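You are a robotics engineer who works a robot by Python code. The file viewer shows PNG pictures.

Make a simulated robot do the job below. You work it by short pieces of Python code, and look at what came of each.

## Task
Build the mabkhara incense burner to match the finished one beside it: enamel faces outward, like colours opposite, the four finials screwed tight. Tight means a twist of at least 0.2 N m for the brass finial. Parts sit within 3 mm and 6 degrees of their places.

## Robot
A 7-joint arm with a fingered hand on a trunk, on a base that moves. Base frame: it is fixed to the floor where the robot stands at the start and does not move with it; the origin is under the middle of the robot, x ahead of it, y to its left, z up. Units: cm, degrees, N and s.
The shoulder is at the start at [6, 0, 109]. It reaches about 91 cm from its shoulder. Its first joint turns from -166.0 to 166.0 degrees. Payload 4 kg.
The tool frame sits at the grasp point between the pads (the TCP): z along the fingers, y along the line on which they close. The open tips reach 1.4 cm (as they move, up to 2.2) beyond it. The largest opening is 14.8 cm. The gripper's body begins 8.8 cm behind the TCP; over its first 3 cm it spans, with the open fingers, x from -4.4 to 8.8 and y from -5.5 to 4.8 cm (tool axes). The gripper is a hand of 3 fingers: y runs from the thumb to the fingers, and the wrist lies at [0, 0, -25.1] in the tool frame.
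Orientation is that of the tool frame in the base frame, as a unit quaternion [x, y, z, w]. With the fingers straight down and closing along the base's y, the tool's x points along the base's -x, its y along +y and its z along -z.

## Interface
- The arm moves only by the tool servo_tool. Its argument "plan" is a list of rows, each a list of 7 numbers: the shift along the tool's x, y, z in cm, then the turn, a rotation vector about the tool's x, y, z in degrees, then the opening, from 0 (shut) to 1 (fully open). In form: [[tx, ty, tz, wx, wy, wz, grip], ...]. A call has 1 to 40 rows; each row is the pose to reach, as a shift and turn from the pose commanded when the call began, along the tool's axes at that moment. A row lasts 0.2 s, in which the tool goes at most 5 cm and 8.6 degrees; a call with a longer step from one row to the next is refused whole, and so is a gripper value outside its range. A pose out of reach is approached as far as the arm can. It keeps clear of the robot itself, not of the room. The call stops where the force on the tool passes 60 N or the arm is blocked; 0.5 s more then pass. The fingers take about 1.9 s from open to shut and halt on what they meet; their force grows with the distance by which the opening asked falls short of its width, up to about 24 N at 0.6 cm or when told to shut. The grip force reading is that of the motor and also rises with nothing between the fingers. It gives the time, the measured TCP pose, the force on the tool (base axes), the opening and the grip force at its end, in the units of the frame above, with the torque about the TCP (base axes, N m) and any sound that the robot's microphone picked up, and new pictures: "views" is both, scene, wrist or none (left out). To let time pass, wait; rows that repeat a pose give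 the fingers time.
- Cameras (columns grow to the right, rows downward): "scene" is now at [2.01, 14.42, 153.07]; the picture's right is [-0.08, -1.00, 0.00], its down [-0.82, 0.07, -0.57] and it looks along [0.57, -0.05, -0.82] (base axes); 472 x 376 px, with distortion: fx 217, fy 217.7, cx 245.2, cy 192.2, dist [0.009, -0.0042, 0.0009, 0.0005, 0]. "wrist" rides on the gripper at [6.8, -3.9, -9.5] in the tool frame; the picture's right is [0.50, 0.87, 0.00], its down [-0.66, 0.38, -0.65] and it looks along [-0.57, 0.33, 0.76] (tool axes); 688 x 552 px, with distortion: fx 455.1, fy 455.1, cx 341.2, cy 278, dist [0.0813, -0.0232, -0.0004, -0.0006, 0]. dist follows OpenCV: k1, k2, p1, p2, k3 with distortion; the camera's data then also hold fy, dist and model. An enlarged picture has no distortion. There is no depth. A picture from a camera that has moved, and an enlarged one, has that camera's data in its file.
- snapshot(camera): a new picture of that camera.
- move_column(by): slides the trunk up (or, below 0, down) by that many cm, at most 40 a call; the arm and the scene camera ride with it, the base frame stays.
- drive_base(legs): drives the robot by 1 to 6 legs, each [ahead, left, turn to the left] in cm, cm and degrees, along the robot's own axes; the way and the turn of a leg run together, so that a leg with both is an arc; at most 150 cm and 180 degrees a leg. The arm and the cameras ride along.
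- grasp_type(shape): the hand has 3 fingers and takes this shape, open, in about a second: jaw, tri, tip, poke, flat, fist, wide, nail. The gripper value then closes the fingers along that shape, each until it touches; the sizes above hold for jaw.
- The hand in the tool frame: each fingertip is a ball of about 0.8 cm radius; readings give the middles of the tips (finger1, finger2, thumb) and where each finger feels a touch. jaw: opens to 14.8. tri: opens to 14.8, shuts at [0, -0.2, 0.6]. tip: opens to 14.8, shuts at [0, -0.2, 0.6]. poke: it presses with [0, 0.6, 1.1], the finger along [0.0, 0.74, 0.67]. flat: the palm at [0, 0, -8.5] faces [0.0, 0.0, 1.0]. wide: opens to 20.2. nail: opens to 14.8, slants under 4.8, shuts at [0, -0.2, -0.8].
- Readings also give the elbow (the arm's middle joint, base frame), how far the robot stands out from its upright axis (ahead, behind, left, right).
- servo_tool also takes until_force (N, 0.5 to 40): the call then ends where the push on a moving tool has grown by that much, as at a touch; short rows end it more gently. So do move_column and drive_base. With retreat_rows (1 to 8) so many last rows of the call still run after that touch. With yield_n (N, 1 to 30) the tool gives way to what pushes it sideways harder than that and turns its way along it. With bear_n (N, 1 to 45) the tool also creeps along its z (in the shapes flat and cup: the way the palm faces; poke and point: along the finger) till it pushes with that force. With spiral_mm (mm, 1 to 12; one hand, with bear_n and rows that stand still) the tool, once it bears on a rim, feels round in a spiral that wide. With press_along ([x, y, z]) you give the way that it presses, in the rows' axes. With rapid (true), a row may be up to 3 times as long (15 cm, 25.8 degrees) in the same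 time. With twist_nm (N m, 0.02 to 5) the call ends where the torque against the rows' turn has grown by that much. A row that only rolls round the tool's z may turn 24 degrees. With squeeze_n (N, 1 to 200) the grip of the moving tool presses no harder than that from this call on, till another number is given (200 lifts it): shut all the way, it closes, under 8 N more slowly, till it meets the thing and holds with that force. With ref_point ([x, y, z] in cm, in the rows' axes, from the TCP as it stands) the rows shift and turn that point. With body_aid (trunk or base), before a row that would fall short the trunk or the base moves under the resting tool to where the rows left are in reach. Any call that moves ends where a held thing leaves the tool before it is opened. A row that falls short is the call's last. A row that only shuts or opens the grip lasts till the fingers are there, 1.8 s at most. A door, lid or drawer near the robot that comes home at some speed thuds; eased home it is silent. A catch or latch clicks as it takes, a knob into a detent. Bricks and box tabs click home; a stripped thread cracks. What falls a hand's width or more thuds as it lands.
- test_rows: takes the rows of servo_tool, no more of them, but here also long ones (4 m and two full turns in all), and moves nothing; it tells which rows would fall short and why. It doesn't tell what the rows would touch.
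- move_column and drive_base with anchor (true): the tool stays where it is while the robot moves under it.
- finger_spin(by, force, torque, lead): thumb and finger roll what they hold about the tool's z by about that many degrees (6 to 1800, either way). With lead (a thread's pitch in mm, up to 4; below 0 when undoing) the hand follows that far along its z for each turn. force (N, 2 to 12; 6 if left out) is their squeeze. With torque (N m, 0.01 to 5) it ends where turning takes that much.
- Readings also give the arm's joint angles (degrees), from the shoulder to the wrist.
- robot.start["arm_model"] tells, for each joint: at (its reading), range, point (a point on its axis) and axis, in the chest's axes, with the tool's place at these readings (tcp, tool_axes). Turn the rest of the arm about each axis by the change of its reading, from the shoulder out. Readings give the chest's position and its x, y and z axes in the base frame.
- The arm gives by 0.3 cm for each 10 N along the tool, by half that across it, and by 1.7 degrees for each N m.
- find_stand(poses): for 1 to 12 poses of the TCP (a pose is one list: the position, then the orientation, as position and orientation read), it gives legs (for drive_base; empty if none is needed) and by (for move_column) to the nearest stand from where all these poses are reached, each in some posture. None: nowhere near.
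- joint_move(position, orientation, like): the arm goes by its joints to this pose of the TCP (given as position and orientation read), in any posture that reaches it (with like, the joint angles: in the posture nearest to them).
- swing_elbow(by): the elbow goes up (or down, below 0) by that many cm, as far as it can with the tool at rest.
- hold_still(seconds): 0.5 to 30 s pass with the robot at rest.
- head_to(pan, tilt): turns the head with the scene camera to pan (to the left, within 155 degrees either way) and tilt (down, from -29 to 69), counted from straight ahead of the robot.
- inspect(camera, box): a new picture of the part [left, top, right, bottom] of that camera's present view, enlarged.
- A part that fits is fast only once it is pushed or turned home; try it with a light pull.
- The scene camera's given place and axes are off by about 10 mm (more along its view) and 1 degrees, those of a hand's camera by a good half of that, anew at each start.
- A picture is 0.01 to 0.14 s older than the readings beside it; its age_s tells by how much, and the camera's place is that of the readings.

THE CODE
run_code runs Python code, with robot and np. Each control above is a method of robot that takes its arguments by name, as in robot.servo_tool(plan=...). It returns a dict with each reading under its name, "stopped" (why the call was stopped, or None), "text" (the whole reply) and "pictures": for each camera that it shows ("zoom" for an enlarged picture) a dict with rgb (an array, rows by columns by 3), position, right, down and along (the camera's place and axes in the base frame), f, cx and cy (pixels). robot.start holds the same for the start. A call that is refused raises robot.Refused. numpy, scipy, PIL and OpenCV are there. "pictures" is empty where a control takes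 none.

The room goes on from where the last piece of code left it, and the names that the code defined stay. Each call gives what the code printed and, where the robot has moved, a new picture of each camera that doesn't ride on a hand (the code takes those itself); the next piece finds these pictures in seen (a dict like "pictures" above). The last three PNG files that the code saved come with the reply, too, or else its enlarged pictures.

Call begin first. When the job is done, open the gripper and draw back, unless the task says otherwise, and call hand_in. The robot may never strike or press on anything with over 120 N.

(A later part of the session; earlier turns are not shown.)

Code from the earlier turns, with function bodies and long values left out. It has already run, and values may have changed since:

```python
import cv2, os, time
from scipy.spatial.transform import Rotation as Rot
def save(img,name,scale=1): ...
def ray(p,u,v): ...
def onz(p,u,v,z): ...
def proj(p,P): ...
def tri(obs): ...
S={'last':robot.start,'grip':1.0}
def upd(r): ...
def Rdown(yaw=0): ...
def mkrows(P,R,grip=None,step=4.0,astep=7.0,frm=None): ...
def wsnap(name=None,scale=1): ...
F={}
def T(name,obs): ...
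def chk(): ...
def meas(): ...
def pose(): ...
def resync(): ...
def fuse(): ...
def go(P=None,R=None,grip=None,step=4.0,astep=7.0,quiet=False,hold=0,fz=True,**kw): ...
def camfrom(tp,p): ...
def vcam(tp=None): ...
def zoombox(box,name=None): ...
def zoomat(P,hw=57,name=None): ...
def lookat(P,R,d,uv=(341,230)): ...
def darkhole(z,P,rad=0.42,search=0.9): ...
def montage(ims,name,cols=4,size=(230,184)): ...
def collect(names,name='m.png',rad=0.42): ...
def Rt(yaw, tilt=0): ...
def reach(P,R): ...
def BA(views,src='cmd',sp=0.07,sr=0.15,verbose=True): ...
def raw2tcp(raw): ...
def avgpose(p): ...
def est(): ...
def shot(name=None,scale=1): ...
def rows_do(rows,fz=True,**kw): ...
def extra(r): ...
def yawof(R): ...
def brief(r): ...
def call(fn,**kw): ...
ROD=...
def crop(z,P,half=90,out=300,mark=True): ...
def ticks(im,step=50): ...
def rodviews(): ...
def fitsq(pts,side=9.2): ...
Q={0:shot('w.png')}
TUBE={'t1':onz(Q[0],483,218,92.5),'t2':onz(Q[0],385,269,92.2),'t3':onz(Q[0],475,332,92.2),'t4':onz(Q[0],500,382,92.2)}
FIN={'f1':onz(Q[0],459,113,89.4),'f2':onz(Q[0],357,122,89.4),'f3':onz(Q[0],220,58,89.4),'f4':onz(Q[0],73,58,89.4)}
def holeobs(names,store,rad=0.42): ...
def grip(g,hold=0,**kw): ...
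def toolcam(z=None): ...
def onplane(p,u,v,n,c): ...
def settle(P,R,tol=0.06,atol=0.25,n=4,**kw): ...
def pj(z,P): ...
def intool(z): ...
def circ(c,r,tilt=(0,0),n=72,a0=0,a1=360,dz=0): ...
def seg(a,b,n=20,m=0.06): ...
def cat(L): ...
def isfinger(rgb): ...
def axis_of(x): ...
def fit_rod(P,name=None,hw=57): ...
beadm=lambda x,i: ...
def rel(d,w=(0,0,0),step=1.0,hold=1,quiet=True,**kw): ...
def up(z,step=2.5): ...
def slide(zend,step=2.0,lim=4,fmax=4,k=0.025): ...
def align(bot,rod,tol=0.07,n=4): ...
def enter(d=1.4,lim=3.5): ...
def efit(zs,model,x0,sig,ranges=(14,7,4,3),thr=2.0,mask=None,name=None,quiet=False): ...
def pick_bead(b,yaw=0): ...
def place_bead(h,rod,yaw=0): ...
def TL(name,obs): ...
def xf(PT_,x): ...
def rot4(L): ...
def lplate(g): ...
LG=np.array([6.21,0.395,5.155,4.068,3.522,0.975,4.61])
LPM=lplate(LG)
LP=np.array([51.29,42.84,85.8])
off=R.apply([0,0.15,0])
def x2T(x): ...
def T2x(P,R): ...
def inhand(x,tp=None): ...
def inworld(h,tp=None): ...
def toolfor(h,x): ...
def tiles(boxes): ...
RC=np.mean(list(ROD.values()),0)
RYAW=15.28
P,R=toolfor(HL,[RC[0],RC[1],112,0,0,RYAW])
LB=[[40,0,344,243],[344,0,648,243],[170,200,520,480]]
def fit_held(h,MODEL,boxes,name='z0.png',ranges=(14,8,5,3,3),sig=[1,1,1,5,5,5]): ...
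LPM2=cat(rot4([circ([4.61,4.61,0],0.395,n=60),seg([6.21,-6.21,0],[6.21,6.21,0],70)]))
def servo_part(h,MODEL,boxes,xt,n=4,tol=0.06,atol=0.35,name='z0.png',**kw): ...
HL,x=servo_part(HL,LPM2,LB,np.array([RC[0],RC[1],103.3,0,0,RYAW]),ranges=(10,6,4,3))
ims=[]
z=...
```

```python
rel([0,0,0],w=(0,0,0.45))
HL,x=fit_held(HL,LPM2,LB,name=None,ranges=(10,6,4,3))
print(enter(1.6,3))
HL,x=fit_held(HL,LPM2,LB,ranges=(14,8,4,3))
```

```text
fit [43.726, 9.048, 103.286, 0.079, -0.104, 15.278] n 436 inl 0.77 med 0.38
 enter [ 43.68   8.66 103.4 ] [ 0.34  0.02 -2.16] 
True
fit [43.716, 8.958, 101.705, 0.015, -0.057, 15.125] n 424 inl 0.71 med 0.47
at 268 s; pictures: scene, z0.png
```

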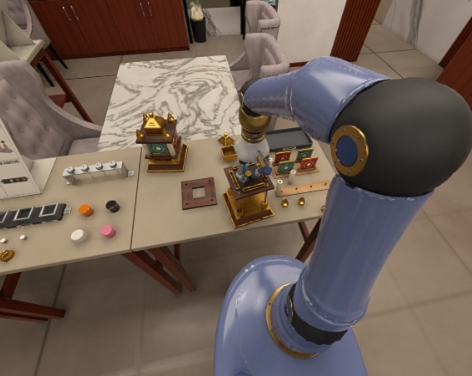

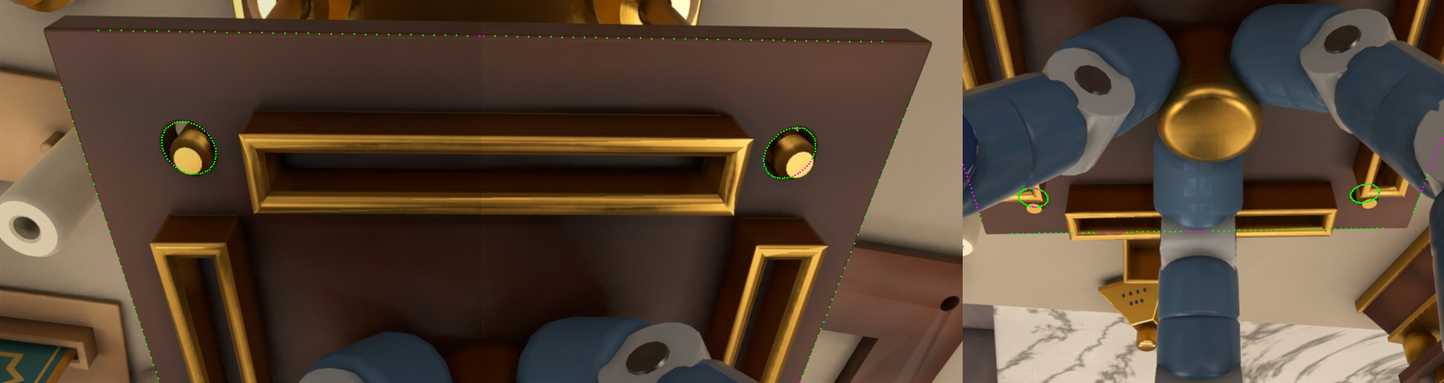

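```python
ok=slide(94.6,step=1.8,lim=4,fmax=5)
_=shot('w0.png')
if ok:
    r=rel([0,0,-0.9],step=0.12,until_force=3,hold=2,quiet=False)
    HL,x=fit_held(HL,LPM2,LB,ranges=(14,8,4,3))
```

```text
z 102.91 [43.74  8.62] F [-0.3  0.2 -0.5] w 1.46 stopped in row 3: the force on the tool changed by as much as was asked; the commanded pose now lies on the row's line, as far along as the tool got
at 269 s; pictures: scene, w0.png
```

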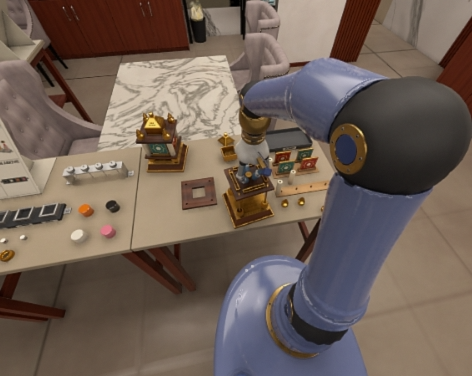

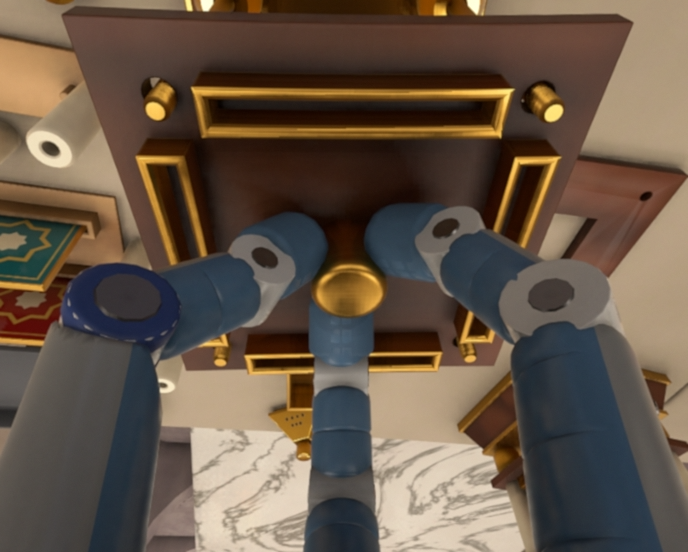

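```python
def rod_vs_plate(h,MODEL,boxes):
    h,x=fit_held(h,MODEL,boxes,name=None,ranges=(10,6,4,3))
    P,R=x2T(x); es=[]
    for k,(a,b) in {'FR':(-1,-1),'FL':(-1,1)}.items():
        rp,q=fit_rod(ROD[k]); hole=P+R.apply([4.61*a,4.61*b,0]); es.append((rp-hole)[:2])
    print('rod-hole',es); return h,x,es
HL,x,es=rod_vs_plate(HL,LPM2,LB)
d=np.mean(es,0)
rel([d[0],d[1],0])
for i in range(8):
    if pose()[0][2]<94.8: break
    r=rel([0,0,-min(1.5,pose()[0][2]-94.6)],step=0.25,until_force=5,hold=2); f=np.array(r.get('mean force',r['contact_force']))
    print(pose()[0],f,r['torque'],r['stopped'] or '')
    if r['stopped'] or np.hypot(*f[:2])>2.5 or f[2]>1.5: break
HL,x=fit_held(HL,LPM2,LB,ranges=(14,8,4,3)); _=shot('w0.png')
```

```text
fit [43.784, 8.903, 101.222, 0.098, 0.06, 15.264] n 417 inl 0.69 med 0.48
rod [40.58  3.35] d [ 0.08 -0.  ] inl 1.00
rod [38.16 12.29] d [0.08 0.04] inl 1.00
rod-hole [array([0.03, 0.11]), array([0.03, 0.16])]
[ 43.57   8.74 101.27] [ 0.13  0.09 -2.04] [0.0, 0.0, 0.01] 
[43.62  8.82 99.88] [ 0.24 -0.07 -1.87] [0.01, -0.01, 0.01] 
[43.6   8.86 98.38] [-0.15  0.49 -2.18] [-0.03, 0.02, 0.0] 
[43.63  8.87 96.85] [-0.42 -0.46 -1.63] [-0.02, 0.0, 0.03] 
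[43.7   8.78 95.35] [-0.31  0.25 -2.38] [0.01, -0.01, 0.02] 
[43.67  8.69 94.66] [ 0.67  0.16 -1.86] [0.03, 0.03, 0.0] 
fit [43.706, 8.976, 92.958, 0.981, -0.472, 15.332] n 382 inl 0.64 med 0.53
at 280 s; pictures: scene, z0.png, w0.png
```

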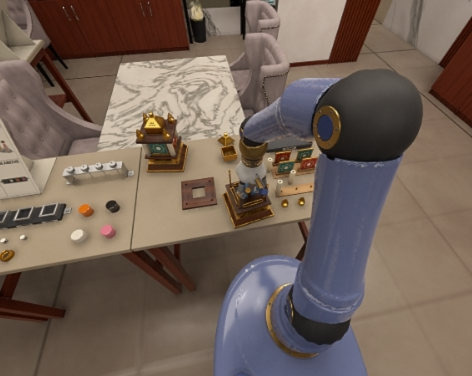

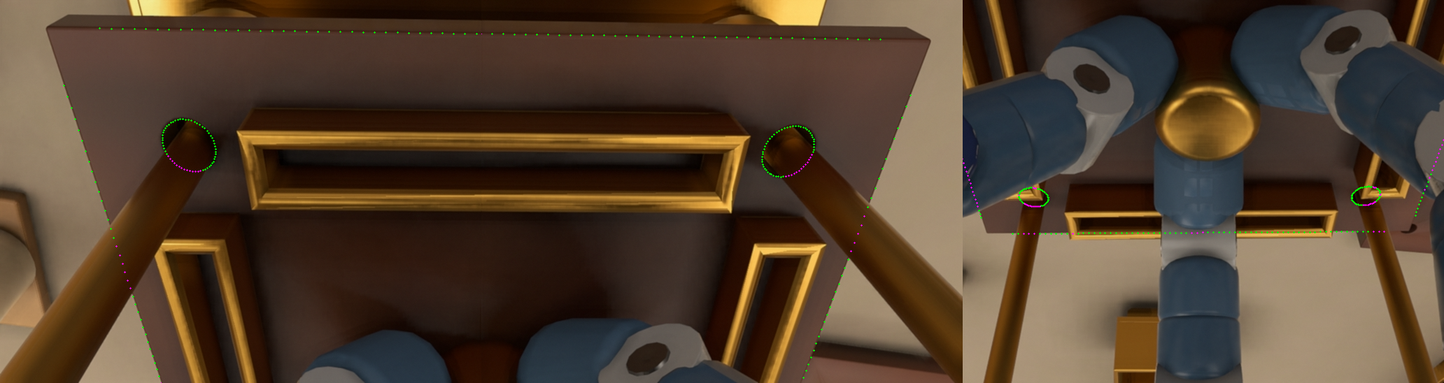

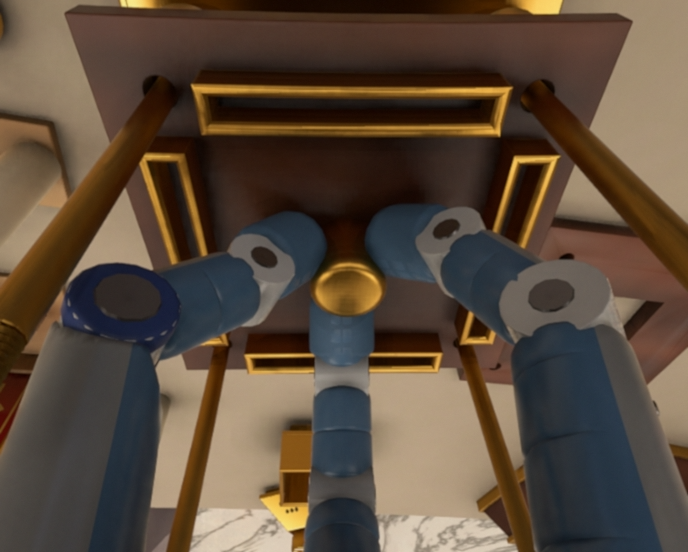

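```python
r=rel([0,0,-1.0],step=0.1,until_force=3,hold=2,quiet=False)
HL,x=fit_held(HL,LPM2,LB,name=None,ranges=(14,8,4,3))
if abs(x[2]-92.4)<0.25:
    grip(0.2,hold=2); brief(S['last'])
    r=rel([0,0,3],step=0.5,until_force=4,quiet=False)
    if not r['stopped']:
        r=rel([0,0,9],step=1.0,until_force=5,quiet=False)
        z=shot(); x=efit(z,lambda x,_:xf(LPM,x),[RC[0],RC[1],92.4,0,0,RYAW],[1,1,1,5,5,5],ranges=(6,4,3,3),mask=isfinger,name='z0.png')
```

```text
t282 pos [43.69  8.77 94.15] yaw -13.3 tilt [0.53 1.84] F [-0.6, -1.5, -1.3] T [-0.03, 0.03, 0.0] w 1.47 gf 18.8 touch: [[0.95, 0.61, 0.6], [-0.99, 0.72, 0.52], [-0.08, -0.74, 0.42]] | stopped in row 7: the force on the tool changed by as much as was asked; the commanded pose now lies on the row's line, as far along as the tool got
fit [43.709, 9.055, 92.466, -0.053, -0.384, 15.803] n 388 inl 0.65 med 0.63
grip 0.2 w 3.05 gf 0.1 [[1.98, 1.23, 0.58], [-2.08, 1.2, 0.65], [0.05, -2.2, 0.49]] 
t283 pos [43.7   8.78 94.12] yaw -13.3 tilt [0.55 1.85] F [-0.02, -0.09, 0.24] T [0.02, -0.01, 0.02] w 3.05 gf 0.1 
t285 pos [43.7   8.84 97.12] yaw -13.3 tilt [0.57 1.86] F [0.4, -0.5, 0.6] T [-0.02, 0.0, 0.01] w 3.05 gf 0.0 
t289 pos [ 43.56   8.7  106.23] yaw -13.3 tilt [0.56 1.92] F [-0.2, 0.1, 0.1] T [-0.01, -0.03, 0.02] w 3.05 gf 0.0 
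fit [43.643, 8.967, 92.376, 0.072, 0.223, 15.922] n 288 inl 0.94 med 0.25
at 289 s; pictures: scene, z0.png
```

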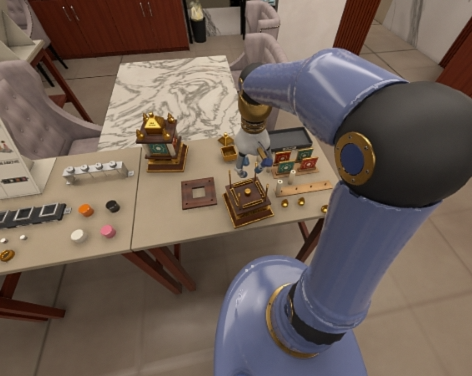

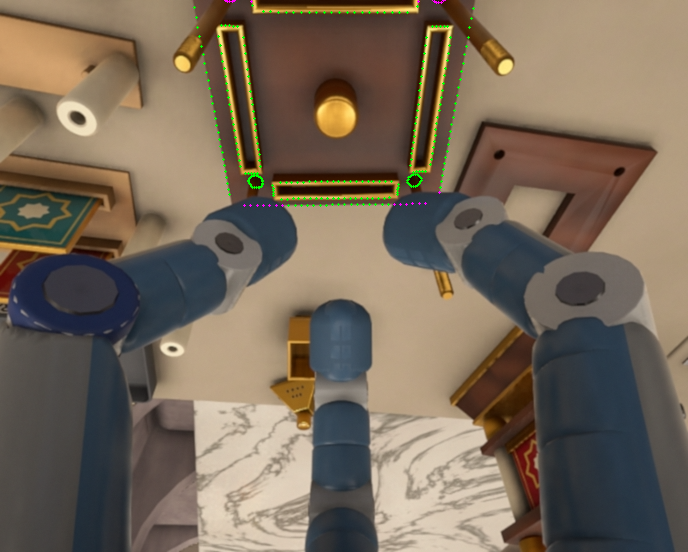

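```python
p0_,p1_=Q['pan0'],Q['pan1']
T('FLa',[(p0_,354,252),(p1_,455,296)]);T('FLb',[(p0_,564,235),(p1_,531,481)])
T('BLa',[(p0_,367,356),(p1_,281,343)]);T('BLb',[(p0_,560,342),(p1_,369,520)])
T('FRb',[(p0_,249,260),(p1_,411,189)]);T('BRb',[(p0_,271,363),(p1_,231,239)])
F['FRa']=onz(p0_,46,277,F['FRb'][2]);F['BRa']=onz(p0_,82,378,F['BRb'][2]);print(F['FRa'],F['BRa'])
PAN={}
for k in ['FL','BL','FR','BR']:
    a,b_=F[k+'a'],F[k+'b']; d=b_-a; PAN[k]=np.array(list((a+b_)/2)+[0,0,np.degrees(np.arctan2(-d[0],d[1]))]); print(k,PAN[k],np.linalg.norm(d))
tc=toolcam()
for uv in [(206,234),(52,286),(229,243),(80,287)]: print(onplane(tc,*uv,[1,0,0],0.85))
```

```text
FLa [ 58.36 -10.81  92.31] [0.03 0.03]
FLb [57.63 -4.53 92.37] [0.02 0.02]
BLa [ 63.37 -10.27  92.31] [0. 0.]
BLb [62.69 -3.97 92.33] [0. 0.]
FRb [ 58.71 -14.    92.3 ] [0.01 0.01]
BRb [ 63.68 -13.47  92.31] [0.02 0.02]
[ 59.43 -20.32  92.3 ] [ 64.44 -19.85  92.31]
FL [57.99 -7.67 92.34  0.    0.    6.68] 6.322802270773985
BL [63.03 -7.12 92.32  0.    0.    6.2 ] 6.332295243053046
FR [ 59.07 -17.16  92.3    0.     0.     6.43] 6.357800438979843
BR [ 64.06 -16.66  92.31   0.     0.     6.71] 6.423194259666981
[ 0.85 -3.89 -1.49]
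[ 0.85 -5.77 -4.26]
[ 0.85 -3.36 -1.47]
[ 0.85 -5.43 -4.09]
at 289 s; pictures: none, as the robot has not moved
```

```python
def handcaps(w):
    rt=w/2+0.8; dip=min(3.04+0.85*(rt-1.9),max(8.0,rt-0.3)); pip=min(5.09+0.66*(rt-1.9),7.9)
    caps=[]
    for a in (30,150,270):
        u=np.array([np.cos(np.radians(a)),np.sin(np.radians(a)),0]); Z=np.array([0,0,1.])
        p=[u*rt+0.6*Z,u*dip-1.45*Z,u*pip-4.15*Z,u*3.8-9.6*Z]
        caps+=[(p[0],p[1],0.85),(p[1],p[2],0.95),(p[2],p[3],1.05)]
    caps+=[(np.array([7.46,-4.25,-10.2]),np.array([3,-1.7,-11.5]),1.6)]
    return caps
def cylpts(c,r,z0,z1):
    a=np.linspace(0,2*np.pi,16,endpoint=False)
    return np.array([[c[0]+r*np.cos(t),c[1]+r*np.sin(t),z] for t in a for z in np.linspace(z0,z1,int((z1-z0)/0.4)+2)])
def boxpts(c,yaw,hx,hy,z0,z1):
    g=np.array([[x,y,z] for x in np.linspace(-hx,hx,int(2*hx/0.4)+2) for y in np.linspace(-hy,hy,int(2*hy/0.4)+2) for z in np.linspace(z0,z1,int((z1-z0)/0.5)+2)])
    return Rot.from_euler('z',yaw,degrees=True).apply(g)+[c[0],c[1],0]
OB={}
for k,P in ROD.items(): OB['rod'+k]=cylpts(P,0.3,89,102)
for k,P in TUBE.items(): OB[k]=cylpts(P,0.95,85,P[2])
for k,P in PAN.items(): OB['pan'+k]=boxpts(P,P[5],0.2,3.2,85,92.3)
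for k,P in FIN.items(): OB[k]=np.vstack([cylpts(P,1.25,85,87),cylpts(P,0.6,87,89.4)])
OB['base']=np.vstack([boxpts(RC,RYAW,7.4,7.4,85,85.8),boxpts(RC,RYAW,6.25,6.25,88,92.4)])
OB['bowl']=boxpts([69.03,14.62],12,2.9,2.9,85,88.95)
def clear(P,R,w,skip=()):
    best=(99,None)
    caps=handcaps(w)
    for k,X in OB.items():
        if k in skip: continue
        Y=R.inv().apply(X-np.array(P)); Y=Y[np.linalg.norm(Y,axis=1)<22]
        if not len(Y): continue
        for a,b,r in caps:
            t=np.clip((Y-a)@(b-a)/((b-a)@(b-a)),0,1); d=np.linalg.norm(Y-a-t[:,None]*(b-a),axis=1).min()-r
            if d<best[0]: best=(round(float(d),2),k)
        m=np.hypot(Y[:,0],Y[:,1])<5.5
        if m.any():
            d=(Y[m,2]+8.5).min()
            if d<best[0]: best=(round(float(d),2),k+'-palm')
    return best
for k,P in TUBE.items():
    print(k,[(y,)+clear(P-[0,0,1.6],Rdown(y),3.6,skip=(k,)) for y in range(-60,60,15)])
for k,P in ROD.items():
    print(k,[(y,)+clear([P[0],P[1],98.0],Rdown(y),3.2,skip=('rod'+k,)) for y in range(-60,60,15)])
```

```text
t1 [(-60, 0.1, 'rodFR'), (-45, 1.5, 'base'), (-30, 1.62, 'base'), (-15, 2.0, 'base'), (0, 2.63, 'base'), (15, 2.4, 't2'), (30, 1.84, 't2'), (45, 1.82, 't2')]
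t2 [(-60, 0.84, 'panFL'), (-45, 0.38, 'panFL'), (-30, 0.15, 'panFL'), (-15, 0.16, 'panFL'), (0, 0.41, 'panFL'), (15, 0.91, 'panFL'), (30, 1.67, 'panFL'), (45, 1.72, 'panFL')]
t3 [(-60, -0.14, 'panBL'), (-45, -0.21, 'panFL'), (-30, -0.93, 'panFL'), (-15, -0.12, 'panFL'), (0, 0.87, 'panFL'), (15, 0.91, 'panBL'), (30, -0.06, 'panBL'), (45, -0.87, 'panBL')]
t4 [(-60, 1.17, 't3'), (-45, 1.61, 't3'), (-30, 1.6, 'panBL'), (-15, 1.92, 'panBL'), (0, 2.83, 'panBL'), (15, 3.23, 't3'), (30, 2.2, 't3'), (45, 1.41, 't3')]
FR [(-60, 2.9, 'rodFL'), (-45, 2.46, 'rodFL'), (-30, 2.87, 'rodFL'), (-15, 2.46, 'rodBR'), (0, 2.86, 'rodBR'), (15, 3.91, 'rodBR'), (30, 4.16, 'base'), (45, 3.95, 'rodFL')]
BR [(-60, 2.86, 'rodFR'), (-45, 2.46, 'rodBL'), (-30, 2.87, 'rodBL'), (-15, 3.91, 'rodBL'), (0, 4.16, 'base'), (15, 3.95, 'rodFR'), (30, 2.9, 'rodFR'), (45, 2.46, 'rodFR')]
BL [(-60, 2.86, 'rodFL'), (-45, 3.91, 'rodFL'), (-30, 4.16, 'base'), (-15, 3.95, 'rodBR'), (0, 2.9, 'rodBR'), (15, 2.46, 'rodBR'), (30, 2.87, 'rodBR'), (45, 2.46, 'rodFL')]
FL [(-60, 4.16, 'base'), (-45, 3.95, 'rodBL'), (-30, 2.9, 'rodBL'), (-15, 2.46, 'rodBL'), (0, 2.86, 'rodBL'), (15, 2.46, 'rodFR'), (30, 2.87, 'rodFR'), (45, 3.91, 'rodFR')]
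at 289 s; pictures: none, as the robot has not moved
```

```python
def sil(c0,c1,r,cam,n=30,m=0.05):
    ax=(c1-c0)/np.linalg.norm(c1-c0); v=cam-c0; v-=ax*(v@ax); d=np.linalg.norm(v); v/=d; s=np.cross(ax,v)
    ca=r/d; sa=np.sqrt(1-ca*ca)
    return [seg(c0+r*(ca*v+k*sa*s),c1+r*(ca*v+k*sa*s),n,m) for k in (1,-1)]
def arc(c,r,ax,cam,half=70,n=24,far=False):
    v=cam-c; v=v-ax*(v@ax); v/=np.linalg.norm(v); 
    if far: v=-v
    s=np.cross(ax,v); a=np.radians(np.linspace(-half,half,n))[:,None]
    return c+r*(np.cos(a)*v+np.sin(a)*s), -np.sin(a)*v+np.cos(a)*s
def tubem(x,cam):
    # x: top centre(3), tilt(2), r_top, r, r_hole, r_bottom ; world frame
    up_=Rot.from_rotvec(np.radians([x[3],x[4],0])).apply([0,0,1]); c=np.array(x[:3]); b=c-7.2*up_
    return cat([circ(c,x[5],x[3:5],n=60),circ(c,x[7],x[3:5],n=30)]+sil(c,b,x[6],cam,40)+[arc(b+0.05*up_,x[8],up_,cam)])
k='t4';P=TUBE[k];R=Rdown(10)
go([48,9,108],R,grip=0.25,quiet=True); go([P[0]-2,P[1],104],R,quiet=True); go([P[0],P[1],96],R,hold=2)
z=zoomat(P-[0,0,3],100)
x=efit(z,lambda x,i:tubem(x,z['position']),list(P)+[0,0,0.9,0.95,0.45,0.95],[1,1,0,0,0,1,1,1,1],ranges=(16,8,4,3),mask=isfinger,name='z0.png',thr=1.5)
```

```text
t293 pos [66.35  2.58 95.91] yaw 10.1 tilt [ 0.09 -0.17] F [0.22, -0.32, -1.11] T [0.02, -0.03, -0.03] w 3.74 gf 0.1 
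fit [66.076, 2.077, 92.188, 0.0, 0.0, 0.862, 0.988, 0.438, 0.968] n 192 inl 0.90 med 0.21
at 293 s; pictures: scene, z0.png
```

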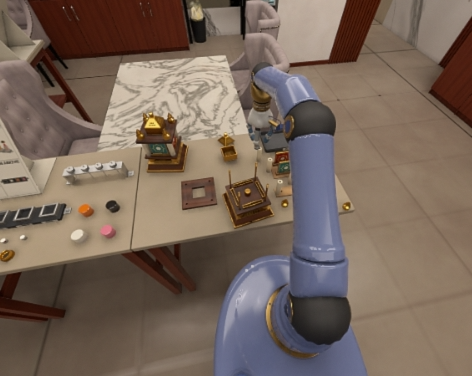

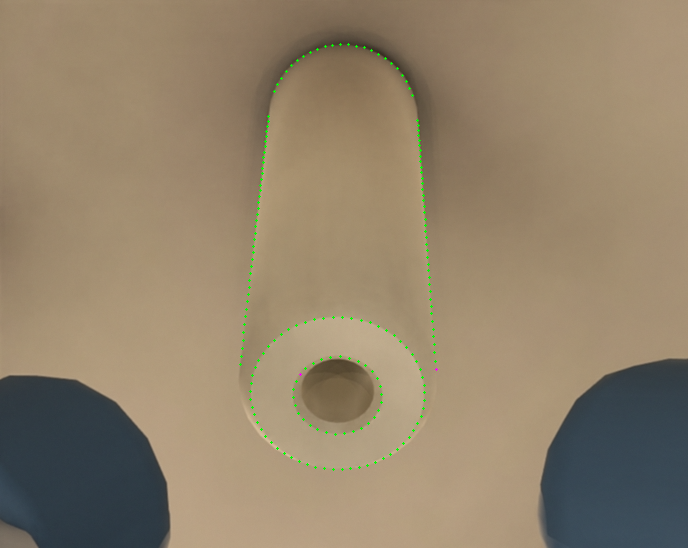

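```python
TG=[0.865,0.99,0.44,0.97]
def fit_tube_held(h,name='z0.png',ranges=(25,12,6,4,3)):
    x0=inworld(h); zs=[zoombox([260,130,420,258]),zoombox([260,240,420,368])]
    x=efit(zs,lambda x,i:tubem(x,zs[0]['position']),list(x0[:5])+TG,[1,1,1,5,5,0,0,0,0],ranges=ranges,mask=isfinger,name=None,thr=1.5)
    if name: save(np.hstack(S['ims']),name,0.7)
    x=np.array(list(x[:5])+[x0[5]]); return inhand(x),x
def grab_tube(P,yaw,w=0.24):
    R=Rdown(yaw); off=R.apply([0,0.12,0]); G=np.array([P[0],P[1],P[2]-1.6])-off
    settle(G+[0,0,4],R,tol=0.12,atol=0.4,n=2)
    r=go(G,R,step=0.8,until_force=3,quiet=True)
    if r['stopped']: brief(r); return None
    settle(G,R,tol=0.1,atol=0.4,n=2)
    grip(0,hold=6,squeeze_n=14)
    h=inhand([P[0],P[1],P[2],0,0,0])
    rel([0,0,2],step=0.7); rel([0,0,6],step=2,hold=2,quiet=False)
    h,x=fit_tube_held(h); print(h[0])
    return h
TUBE['t4'][:2]=(x[:2]+TUBE['t4'][:2])/2
HT=grab_tube(TUBE['t4'],10); del OB['t4']
```

```text
settle 1 err [ 0.05  0.09 -0.02] [ 0.29 -0.11  0.1 ]
settle 1 err [ 0.02 -0.14 -0.03] [ 0.53  0.3  -0.26]
grip 0 w 1.63 gf 9.9 [[1.26, 0.67, 0.57], [-1.26, 0.67, 0.51], [-0.01, -1.51, 0.5]] touch: [[0.82, 0.39, 0.54], [-0.91, 0.51, 0.46], [-0.05, -0.99, 0.56]]
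t302 pos [66.11  2.01 98.73] yaw 9.9 tilt [-0.31  0.51] F [0.11, 0.03, 0.43] T [-0.02, -0.01, -0.02] w 1.66 gf 11.9 touch: [[0.71, 0.32, 0.59], [-0.85, 0.4, 0.6], [-0.05, -0.99, 0.45]]
fit [66.386, 2.563, 99.984, -2.935, 1.251, 0.865, 0.99, 0.44, 0.97] n 77 inl 0.56 med 1.17
[-0.36  0.51 -1.25]
at 302 s; pictures: scene, z0.png
```

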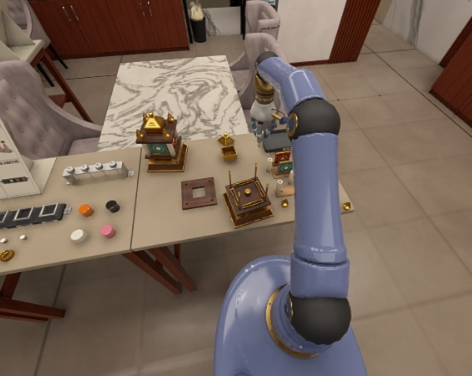

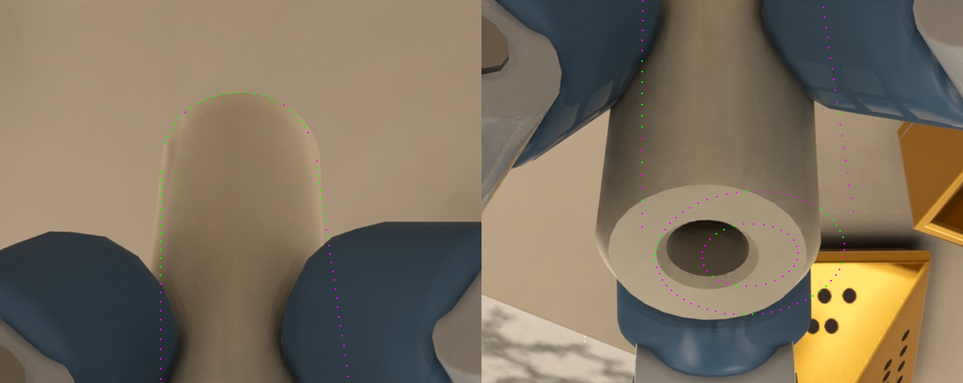

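```python
def fit_tube_held(h,name='z0.png',multi=False):
    x0=inworld(h); zs=[zoombox([260,130,420,258]),zoombox([260,240,420,368])]
    best=None; p,r=pose()
    starts=[x0[:5]]
    if multi:
        for dx,dy in [(0,0),(.25,0),(-.25,0),(0,.25),(0,-.25),(0,.5)]:
            top=p+r.apply([dx,dy,h[0][2]]); bot=x0[:3]-7.2*x2T(x0)[1].apply([0,0,1]); u=(top-bot)/np.linalg.norm(top-bot)
            starts.append(np.array(list(top)+[-np.degrees(u[1]),np.degrees(u[0])]))
    for s in starts:
        x=efit(zs,lambda x,i:tubem(x,zs[0]['position']),list(s)+TG,[1,1,1,5,5,0,0,0,0],ranges=(25,12,6,4,3) if multi else (14,7,4,3),mask=isfinger,thr=1.2,quiet=True)
        n=sum(int((np.all(im==[0,255,0],axis=-1)).sum()) for im in S['ims'])*S['inl']
        if best is None or n>best[0]: best=(n,x,S['ims'],S['inl'])
    n,x,S['ims'],S['inl']=best
    print('tube',x[:5],'score',int(n),'inl %.2f'%S['inl'])
    if name: save(np.hstack(S['ims']),name,0.7)
    x=np.array(list(x[:5])+[x0[5]]); return inhand(x),x
HT=(np.array([0,0,-1.6]),pose()[1].inv())
HT,x=fit_tube_held(HT,multi=True); print(HT[0],S['last']['grip_force'])
```

```text
tube [ 66.29   1.98 100.39   0.97   1.78] score 620 inl 0.87
[-0.17 -0.04 -1.66] 11.9
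at 302 s; pictures: z0.png
```

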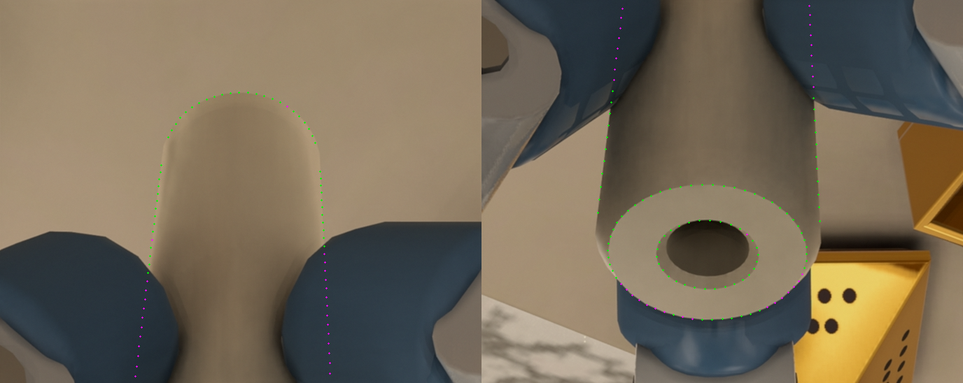

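```python
def tube_target(h,rod,gap,yaw):
    # tool pose with given yaw, tube vertical, bottom at gap over rod top
    R=Rdown(yaw); u=(R*h[1]).apply([0,0,1]); ax=np.cross(u,[0,0,1]); R=Rot.from_rotvec(ax)*R
    return rod+[0,0,gap+7.2]-R.apply(h[0]),R
def tube_bot(h): return h[0]-7.2*h[1].apply([0,0,1])
def tube_hover(h,rod,yaw):
    P,R=tube_target(h,rod,3,yaw)
    p,r=pose()
    d=np.hypot(p[0]-6,p[1]); 
    if d>56:
        q=p[:2]+(P[:2]-p[:2])*0.35; go([p[0],p[1],102.5],r,quiet=True); go([q[0],q[1],P[2]],r,quiet=True)
    else: go([p[0],p[1],P[2]],r,quiet=True)
    go(P,R,quiet=True,hold=2)
    h,x=fit_tube_held(h); P,R=tube_target(h,rod,3,yaw); go(P,R,quiet=True,hold=2)
    h,x=fit_tube_held(h)
    e=align(tube_bot(h),rod); save(S['ims'][0],'z1.png',0.6)
    return h,e
HT,e=tube_hover(HT,ROD['BR'],0)
if e is not None:
    rel([0,0,-(e[2]-0.4)],step=1); print(enter(1.4,3))
    HT,x=fit_tube_held(HT,name='z2.png')
```

```text
tube [ 49.38   5.77 112.39   0.18  -0.29] score 630 inl 0.90
tube [ 49.38   5.73 112.25   0.21  -0.37] score 630 inl 0.90
rod [49.36  5.81] d [-0.04  0.02] inl 0.76
  e [ 0.07 -0.06  3.02]
rod [49.35  5.81] d [-0.04  0.02] inl 0.78
  e [ 0.08 -0.06  3.03]
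rod [49.37  5.79] d [-0.03 -0.  ] inl 0.76
  e [-0.   -0.03  2.96]
 enter [ 49.22   5.77 106.54] [0.22 0.96 0.05] 
True
tube [ 49.29   5.74 108.24   0.32  -1.51] score 600 inl 0.87
at 310 s; pictures: scene, z0.png, z1.png, z2.png
```

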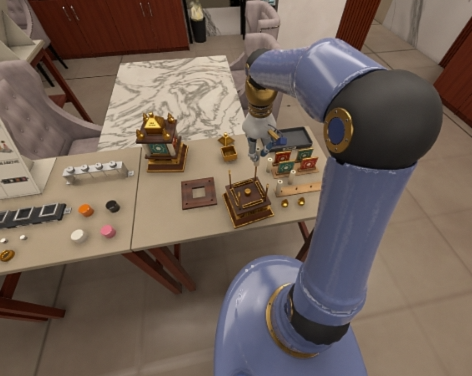

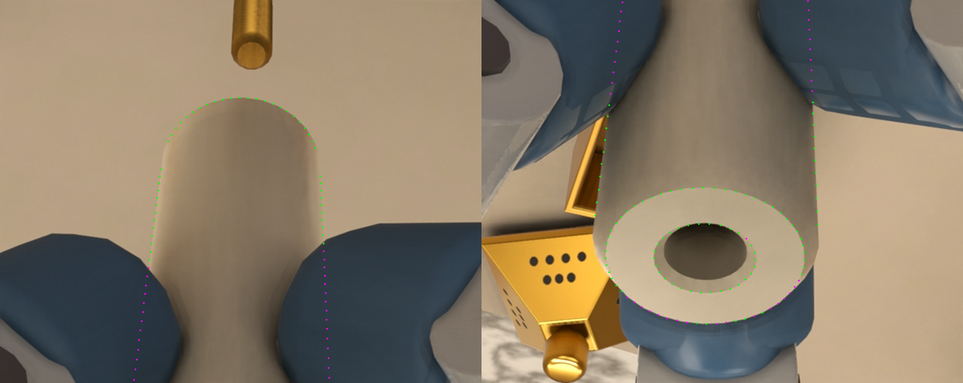

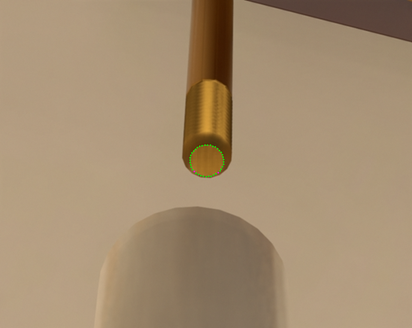

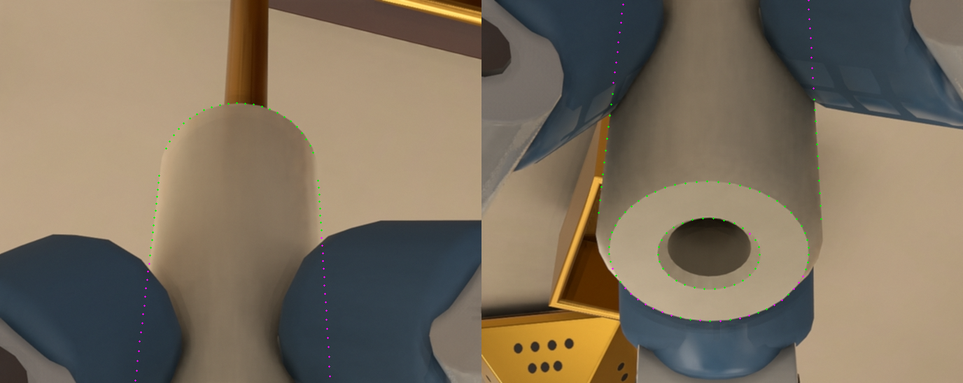

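```python
def fmean(r): return np.array(r.get('mean force',r['contact_force']))
def slide2(pt,xy,zend,step=1.6,lim=5,sp=0.3):
    # pt: tool point to keep on xy
    f=np.zeros(3); nstop=0
    while pose()[0][2]>zend+0.2:
        p,R=pose(); e=np.array(xy[:2])-(p+R.apply(pt))[:2]
        d2=0.025*f[:2] if np.hypot(*f[:2])>1.2 else 0.5*e
        if np.hypot(*d2)>0.04: rel([d2[0],d2[1],0],hold=0)
        r=rel([0,0,-min(step,pose()[0][2]-zend)],step=sp,until_force=lim,hold=2); f=fmean(r)
        if r['stopped']:
            r2=upd(robot.hold_still(seconds=0.6)); est(); f=fmean(r2); nstop+=1
        print(' z %.2f'%pose()[0][2],pose()[0][:2],'F',f,'w',r['grip_width'],'stopped' if r['stopped'] else '')
        if f[2]>2.5 or np.hypot(*f[:2])>5 or nstop>3: return False
    return True
def tube_finish(h,rod):
    gp_=h[0]-2.2*h[1].apply([0,0,1]); zseat=99.6+h[0][2]
    if not slide2(gp_,rod,zseat+0.45): return False
    r=rel([0,0,-1.0],step=0.1,until_force=3,hold=2); print('seat',pose()[0],'expected',zseat,fmean(r),bool(r['stopped']))
    if not r['stopped'] or abs(pose()[0][2]-zseat)>0.35: return False
    grip(0.22,hold=2); shot('w1.png',0.7)
    rel([0,0,3],step=1); up(108); return True
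print(tube_finish(HT,ROD['BR']))
OB['tubeBR']=cylpts(ROD['BR'],1.0,92.4,99.6)
```

```text
z 104.88 [49.18  5.8 ] F [0.76 1.22 0.59] w 1.62 
 z 103.42 [49.13  5.7 ] F [2.84 2.68 1.62] w 1.71 
 z 101.79 [49.36  5.79] F [-0.07  0.27 -0.02] w 1.78 
 z 100.14 [49.26  5.77] F [1.47 1.54 0.36] w 1.72 
 z 98.57 [49.2   5.89] F [0.9  1.25 0.11] w 1.73 
 z 98.41 [49.24  5.71] F [0.49 0.9  0.  ] w 1.73 
seat [49.31  5.9  97.92] expected 97.89559490526523 [-1.1  0.2  1.9] True
grip 0.22 w 3.31 gf 0.1 [[2.09, 1.21, 0.63], [-2.05, 1.18, 0.67], [-0.03, -2.44, 0.58]] 
True
at 329 s; pictures: scene, w1.png
```

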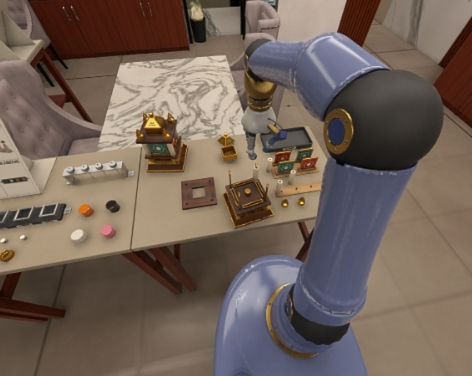

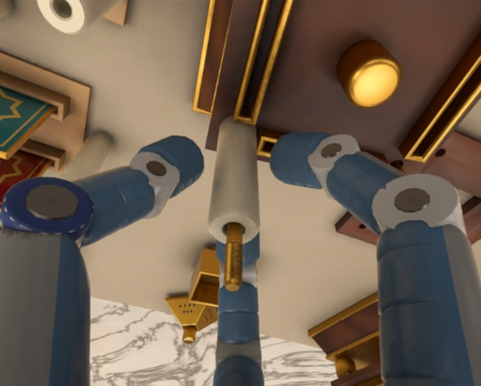

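```python
def pick_tube(k,yaw,w=0.24):
    P=TUBE[k].copy(); R=Rdown(yaw)
    p,r=pose(); go([min(P[0],54),P[1],108],R,grip=w,quiet=True)
    go([P[0],P[1],P[2]+3.8],R,quiet=True,hold=2,step=3)
    z=zoomat(P-[0,0,3],100)
    x=efit(z,lambda x,i:tubem(x,z['position']),list(P)+[0,0]+TG,[1,1,0,0,0,0,0,0,0],ranges=(20,10,5,3),mask=isfinger,thr=1.2)
    if S['inl']<0.6: save(S['ims'][0],'z0.png'); return None
    P[:2]=(x[:2]+P[:2])/2
    off=R.apply([0,0.05,0]); G=np.array([P[0],P[1],P[2]-1.6])-off
    print('clear',clear(G,R,w*14.8,skip=(k,)))
    settle(G+[0,0,3],R,tol=0.12,atol=0.4,n=2)
    r=go(G,R,step=0.8,until_force=3,quiet=True)
    if r['stopped']: brief(r); return None
    settle(G,R,tol=0.1,atol=0.4,n=2)
    grip(0,hold=8,squeeze_n=12)
    h=inhand([P[0],P[1],P[2],0,0,0]); OB.pop(k,None)
    rel([0,0,2],step=0.7); rel([0,0,8],step=2,hold=2,quiet=False)
    h,x=fit_tube_held(h,multi=True); print(h[0])
    return h if S['inl']>0.7 else None
def place_tube(h,k,yaw):
    h,e=tube_hover(h,ROD[k],yaw); os.remove('z0.png')
    S['h']=h
    if e is None: return False
    rel([0,0,-(e[2]-0.4)],step=1)
    if not enter(1.4,3): return False
    h,x=fit_tube_held(h,name='z2.png'); S['h']=h
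    if np.hypot(*x[3:5])>4: return False
    ok=tube_finish(h,ROD[k])
    if ok: OB['tube'+k]=cylpts(ROD[k],1.0,92.4,99.6); os.remove('z1.png'); os.remove('z2.png')
    return ok
HT=pick_tube('t1',5)
if HT is not None: print(place_tube(HT,'BL',-30))
```

```text
fit [48.061, -3.001, 92.806, 0.0, 0.0, 0.865, 0.99, 0.44, 0.97] n 192 inl 0.78 med 0.48
clear (2.96, 'base')
settle 1 err [-0.03 -0.03 -0.04] [-0.1   0.46 -0.02]
settle 1 err [-0.06  0.01  0.  ] [ 0.29 -0.05  0.06]
grip 0 w 1.67 gf 12.0 [[1.23, 0.71, 0.49], [-1.37, 0.81, 0.56], [0.07, -1.29, 0.56]] touch: [[0.88, 0.45, 0.44], [-0.92, 0.65, 0.49], [-0.15, -0.73, 0.47]]
t341 pos [ 47.97  -2.9  101.15] yaw 5.1 tilt [ 0.11 -0.14] F [-0.42, 0.53, 0.11] T [-0.03, 0.02, 0.02] w 1.68 gf 12.2 touch: [[0.99, 0.61, 0.41], [-0.96, 0.62, 0.48], [-0.06, -0.76, 0.48]]
tube [ 47.98  -2.63 102.9   -1.88  -0.55] score 645 inl 0.93
[-0.04  0.26 -1.75]
tube [ 47.03  14.57 112.18   0.71   0.75] score 625 inl 0.91
tube [ 46.92  14.74 112.25   0.13  -0.08] score 615 inl 0.89
rod [46.87 14.7 ] d [-0.1   0.01] inl 0.80
  e [0.06 0.06 3.03]
rod [46.87 14.69] d [-0.1   0.01] inl 0.80
  e [0.05 0.07 3.05]
rod [46.97 14.51] d [ 0.   -0.18] inl 1.00
  e [-0.15  0.27  3.03]
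rod [46.93 14.72] d [-0.04  0.03] inl 0.82
  e [ 0.01 -0.22  3.04]
 enter [ 46.75  14.41 106.44] [-0.32  0.6  -0.39] 
tube [ 46.89  14.6  108.19   0.64  -0.65] score 645 inl 0.93
 z 104.82 [46.87 14.42] F [-0.06  0.31 -0.17] w 1.6 
 z 103.18 [46.82 14.43] F [0.59 1.25 0.5 ] w 1.61 
 z 101.64 [46.84 14.5 ] F [0.22 1.08 0.02] w 1.64 
 z 100.10 [46.81 14.38] F [2.13 1.74 0.79] w 1.64 
 z 98.38 [46.8  14.47] F [0.13 0.98 0.21] w 1.6 
seat [46.86 14.46 97.82] expected 97.86320408199359 [ 0.  -0.7  1.6] True
grip 0.22 w 3.17 gf 0.0 [[2.12, 1.21, 0.61], [-2.11, 1.14, 0.56], [0.02, -2.45, 0.63]] 
True
at 366 s; pictures: scene, w1.png
```

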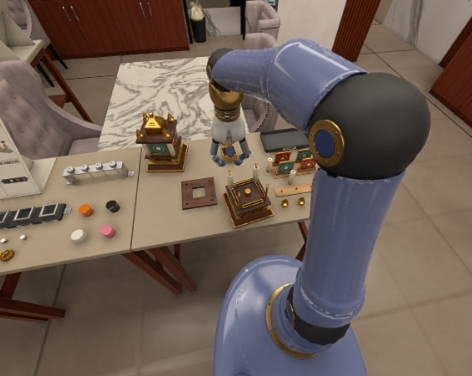

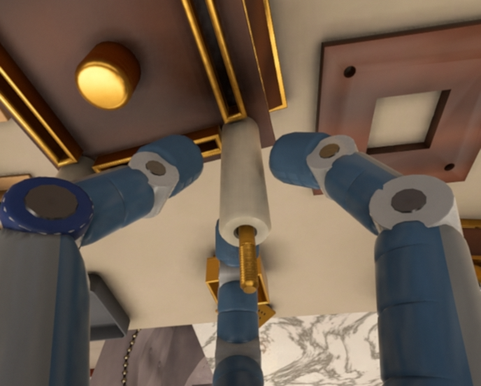

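```python
def fit_rod(P,name=None,hw=57):
    z=zoomat(P,hw); best=None
    def m(x,i):
        c=np.array([x[0],x[1],P[2]])
        return cat([circ(c,0.2,n=40)]+sil(c-[0,0,0.15],c-[0,0,1.2],0.293,z['position'],8))
    for dx,dy in [(0,0),(.12,0),(-.12,0),(0,.12),(0,-.12)]:
        x=efit(z,m,[P[0]+dx,P[1]+dy],[1,1],ranges=(12,7,4,3),quiet=True,mask=isfinger)
        n=int(np.all(S['ims'][0]==[0,255,0],axis=-1).sum())/5*S['inl']/56
        if best is None or n>best[0]+0.02: best=(n,x,S['ims'])
    S['ims']=best[2]; print('rod',best[1],'d',best[1]-P[:2],'q %.2f'%best[0])
    if name: save(S['ims'][0],name)
    return np.array([best[1][0],best[1][1],P[2]]),best[0]
HT=pick_tube('t2',40)
if HT is not None: print(place_tube(HT,'FL',45))
```

```text
fit [52.781, -8.969, 92.217, 0.0, 0.0, 0.865, 0.99, 0.44, 0.97] n 193 inl 0.75 med 0.72
clear (2.07, 'panFL')
settle 1 err [-0.12 -0.02 -0.11] [-0.29  0.19 -0.01]
settle 1 err [-0.11 -0.06  0.04] [-0.1  -0.08  0.05]
grip 0 w 1.59 gf 12.2 [[1.3, 0.72, 0.62], [-1.33, 0.69, 0.63], [0.01, -1.5, 0.55]] touch: [[0.81, 0.52, 0.56], [-0.79, 0.59, 0.62], [-0.06, -0.87, 0.54]]
t379 pos [ 52.79  -9.04 100.6 ] yaw 40.0 tilt [ 0.05 -0.12] F [-0.46, 0.35, -0.11] T [-0.03, 0.01, 0.0] w 1.51 gf 11.8 touch: [[0.81, 0.56, 0.64], [-0.78, 0.58, 0.59], [0.04, -0.88, 0.53]]
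tube [ 52.73  -8.85 102.28  -1.89  -1.07] score 665 inl 0.91
[-0.07  0.17 -1.68]
tube [ 38.13  11.95 112.16   0.24   0.1 ] score 655 inl 0.92
tube [ 38.07  12.42 112.24   0.21  -0.06] score 675 inl 0.93
rod [38.11 12.34] d [0.03 0.08] q 1.00
  e [-0.03  0.11  3.04]
rod [38.11 12.25] d [ 0.03 -0.  ] q 1.00
  e [-0.01  0.15  3.04]
rod [38.11 12.31] d [0.04 0.05] q 1.00
  e [-0.03  0.02  3.1 ]
 enter [ 38.05  12.08 106.63] [-0.08 -0.25 -0.3 ] 
tube [ 37.98  12.22 108.29   0.62  -0.35] score 600 inl 0.86
 z 104.94 [38.1  12.14] F [ 0.25  0.34 -0.29] w 1.45 
 z 103.32 [38.16 12.14] F [ 0.02 -0.23 -0.18] w 1.45 
 z 101.78 [38.1  12.14] F [0.43 1.34 0.25] w 1.46 
 z 100.24 [38.15 12.13] F [0.03 2.12 0.59] w 1.51 
 z 98.58 [38.25 12.13] F [-0.14 -0.24 -0.06] w 1.52 
seat [38.08 12.21 97.88] expected 97.94617369624149 [-1.2  0.8  0.4] True
grip 0.22 w 3.2 gf 0.1 [[2.08, 1.22, 0.69], [-2.03, 1.17, 0.62], [-0.08, -2.34, 0.54]] 
True
at 403 s; pictures: scene, w1.png
```

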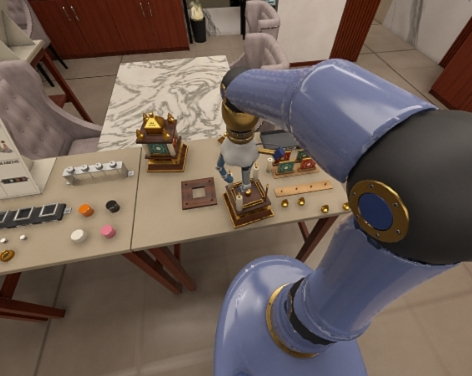

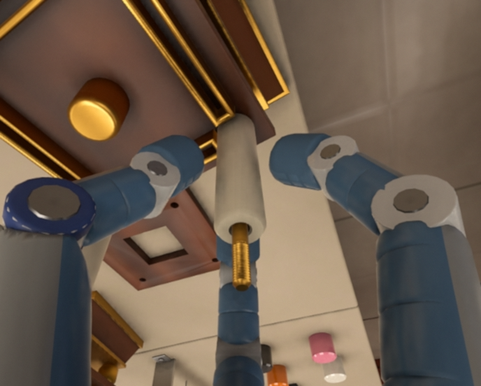

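```python
print([(y,)+clear(TUBE['t3']-[0,0,1.6],Rdown(y),3.2,skip=('t3',)) for y in range(-4,20,4)])
HT=pick_tube('t3',8,w=0.215)
if HT is not None: print(place_tube(HT,'FR',30))
```

```text
[(-4, 0.63, 'panFL'), (0, 0.89, 'panFL'), (4, 1.15, 'panFL'), (8, 1.39, 'panBL'), (12, 1.13, 'panBL'), (16, 0.87, 'panBL')]
fit [59.674, -1.34, 92.199, 0.0, 0.0, 0.865, 0.99, 0.44, 0.97] n 191 inl 0.85 med 0.49
clear (1.37, 'panFL')
settle 1 err [0.07 0.03 0.06] [-0.12 -0.02 -0.07]
settle 1 err [-0.06  0.01 -0.05] [-0.06  0.07 -0.12]
grip 0 w 1.47 gf 12.3 [[1.34, 0.84, 0.55], [-1.34, 0.66, 0.54], [-0.07, -1.35, 0.42]] touch: [[0.93, 0.61, 0.48], [-0.81, 0.63, 0.5], [0.03, -0.64, 0.48]]
t415 pos [ 59.76  -1.38 100.5 ] yaw 7.8 tilt [ 0.   -0.12] F [-0.34, -0.27, 0.22] T [0.02, 0.0, -0.01] w 1.51 gf 12.2 touch: [[0.92, 0.67, 0.55], [-0.78, 0.66, 0.46], [0.02, -0.7, 0.49]]
tube [ 59.79  -1.02 102.23  -2.36   0.36] score 625 inl 0.89
[-0.08  0.36 -1.73]
tube [ 40.61   3.31 112.21   0.34   0.11] score 635 inl 0.92
tube [ 40.52   3.38 112.24   0.36   0.2 ] score 630 inl 0.92
rod [40.56  3.37] d [0.06 0.01] q 1.00
  e [-0.07  0.05  3.02]
rod [40.57  3.36] d [0.07 0.  ] q 1.00
  e [-0.07  0.05  3.01]
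rod [40.54  3.36] d [ 0.04 -0.  ] q 1.00
  e [ 0.04 -0.05  3.05]
 enter [ 40.62   3.11 106.46] [-0.08  0.33 -0.15] 
tube [ 40.52   3.3  108.2    1.89   0.07] score 625 inl 0.89
 z 104.83 [40.62  3.02] F [ 0.48 -0.39 -0.31] w 1.44 
 z 103.37 [40.66  3.05] F [0.23 0.64 0.22] w 1.43 
 z 101.81 [40.69  3.08] F [ 0.05  0.54 -0.19] w 1.44 
 z 100.14 [40.65  3.07] F [-0.24  0.73 -0.45] w 1.55 
 z 98.53 [40.58  3.1 ] F [ 0.74  0.56 -0.18] w 1.4 
 z 98.36 [40.62  3.09] F [0.13 1.31 0.33] w 1.52 
seat [40.7   3.07 97.79] expected 97.87330233953833 [ 0.3  0.8 -0.1] True
grip 0.22 w 3.48 gf 0.1 [[2.07, 1.23, 0.51], [-2.12, 1.2, 0.58], [-0.02, -2.36, 0.56]] 
True
at 440 s; pictures: scene, w1.png
```

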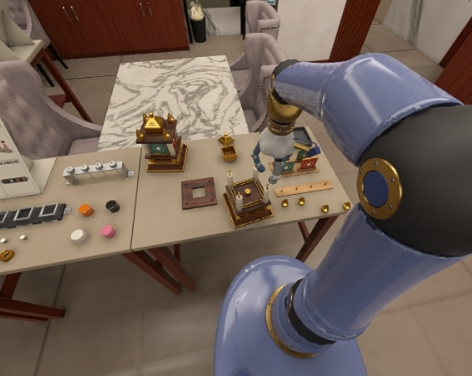

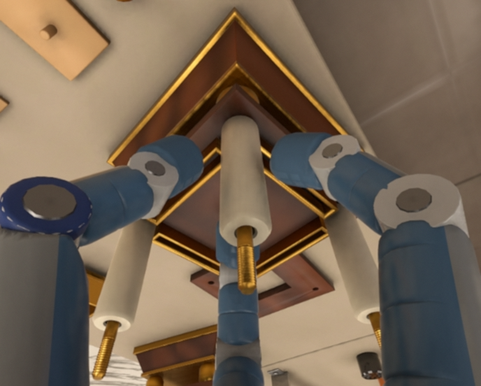

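```python
for k,P in PAN.items(): print(k,clear([P[0],P[1],91.6],Rdown(-83.5),2.4,skip=('pan'+k,)))
go(lookat([RC[0],RC[1],94],Rdown(-14.7),31,uv=(341,190)),Rdown(-14.7),grip=0.7,hold=3)
zs=[zoomat([RC[0],RC[1],92.4],130)]
LPM3=cat(rot4([seg([6.21,-6.21,0],[6.21,6.21,0],30),seg([5.155,-3.5,.975],[5.155,3.5,.975],20),seg([4.068,-3.5,.975],[4.068,3.5,.975],20)]))
x=efit(zs,lambda x,_:xf(LPM3,x),[RC[0],RC[1],92.4,0,0,RYAW+0.5],[1,1,0,0,0,5],ranges=(6,4,3,3),mask=isfinger,name='z0.png')
XL=[x]
for k in ROD: fit_rod(ROD[k])
P=PAN['FL']; R=Rdown(-83.5)
go([P[0]-4,P[1],108],R,grip=0.3,quiet=True); go([P[0]-1.5,P[1],98],R,hold=2)
zp=zoomat(P[:3]-[0,0,3],150,'z1.png')
```

```text
FL (2.4, 'panBL')
BL (0.9, 'panFL')
FR (2.35, 'panBR')
BR (0.86, 'panFR')
t442 pos [ 37.24   7.03 111.23] yaw -14.7 tilt [ 0.02 -0.14] F [0.34, 0.34, 0.15] T [-0.04, 0.01, -0.03] w 10.02 gf 0.0 
fit [43.744, 8.953, 92.4, 0.0, 0.0, 15.901] n 254 inl 0.92 med 0.32
rod [40.53  3.33] d [ 0.03 -0.03] q 1.00
rod [49.43  5.75] d [ 0.03 -0.04] q 0.99
rod [47.   14.65] d [ 0.03 -0.03] q 0.98
rod [38.11 12.24] d [ 0.04 -0.01] q 1.00
t446 pos [56.56 -7.78 97.95] yaw -83.4 tilt [-0.16 -0.29] F [0.39, -0.2, -0.22] T [0.02, -0.01, -0.01] w 4.56 gf 0.0
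at 446 s; pictures: scene, z0.png, z1.png
```

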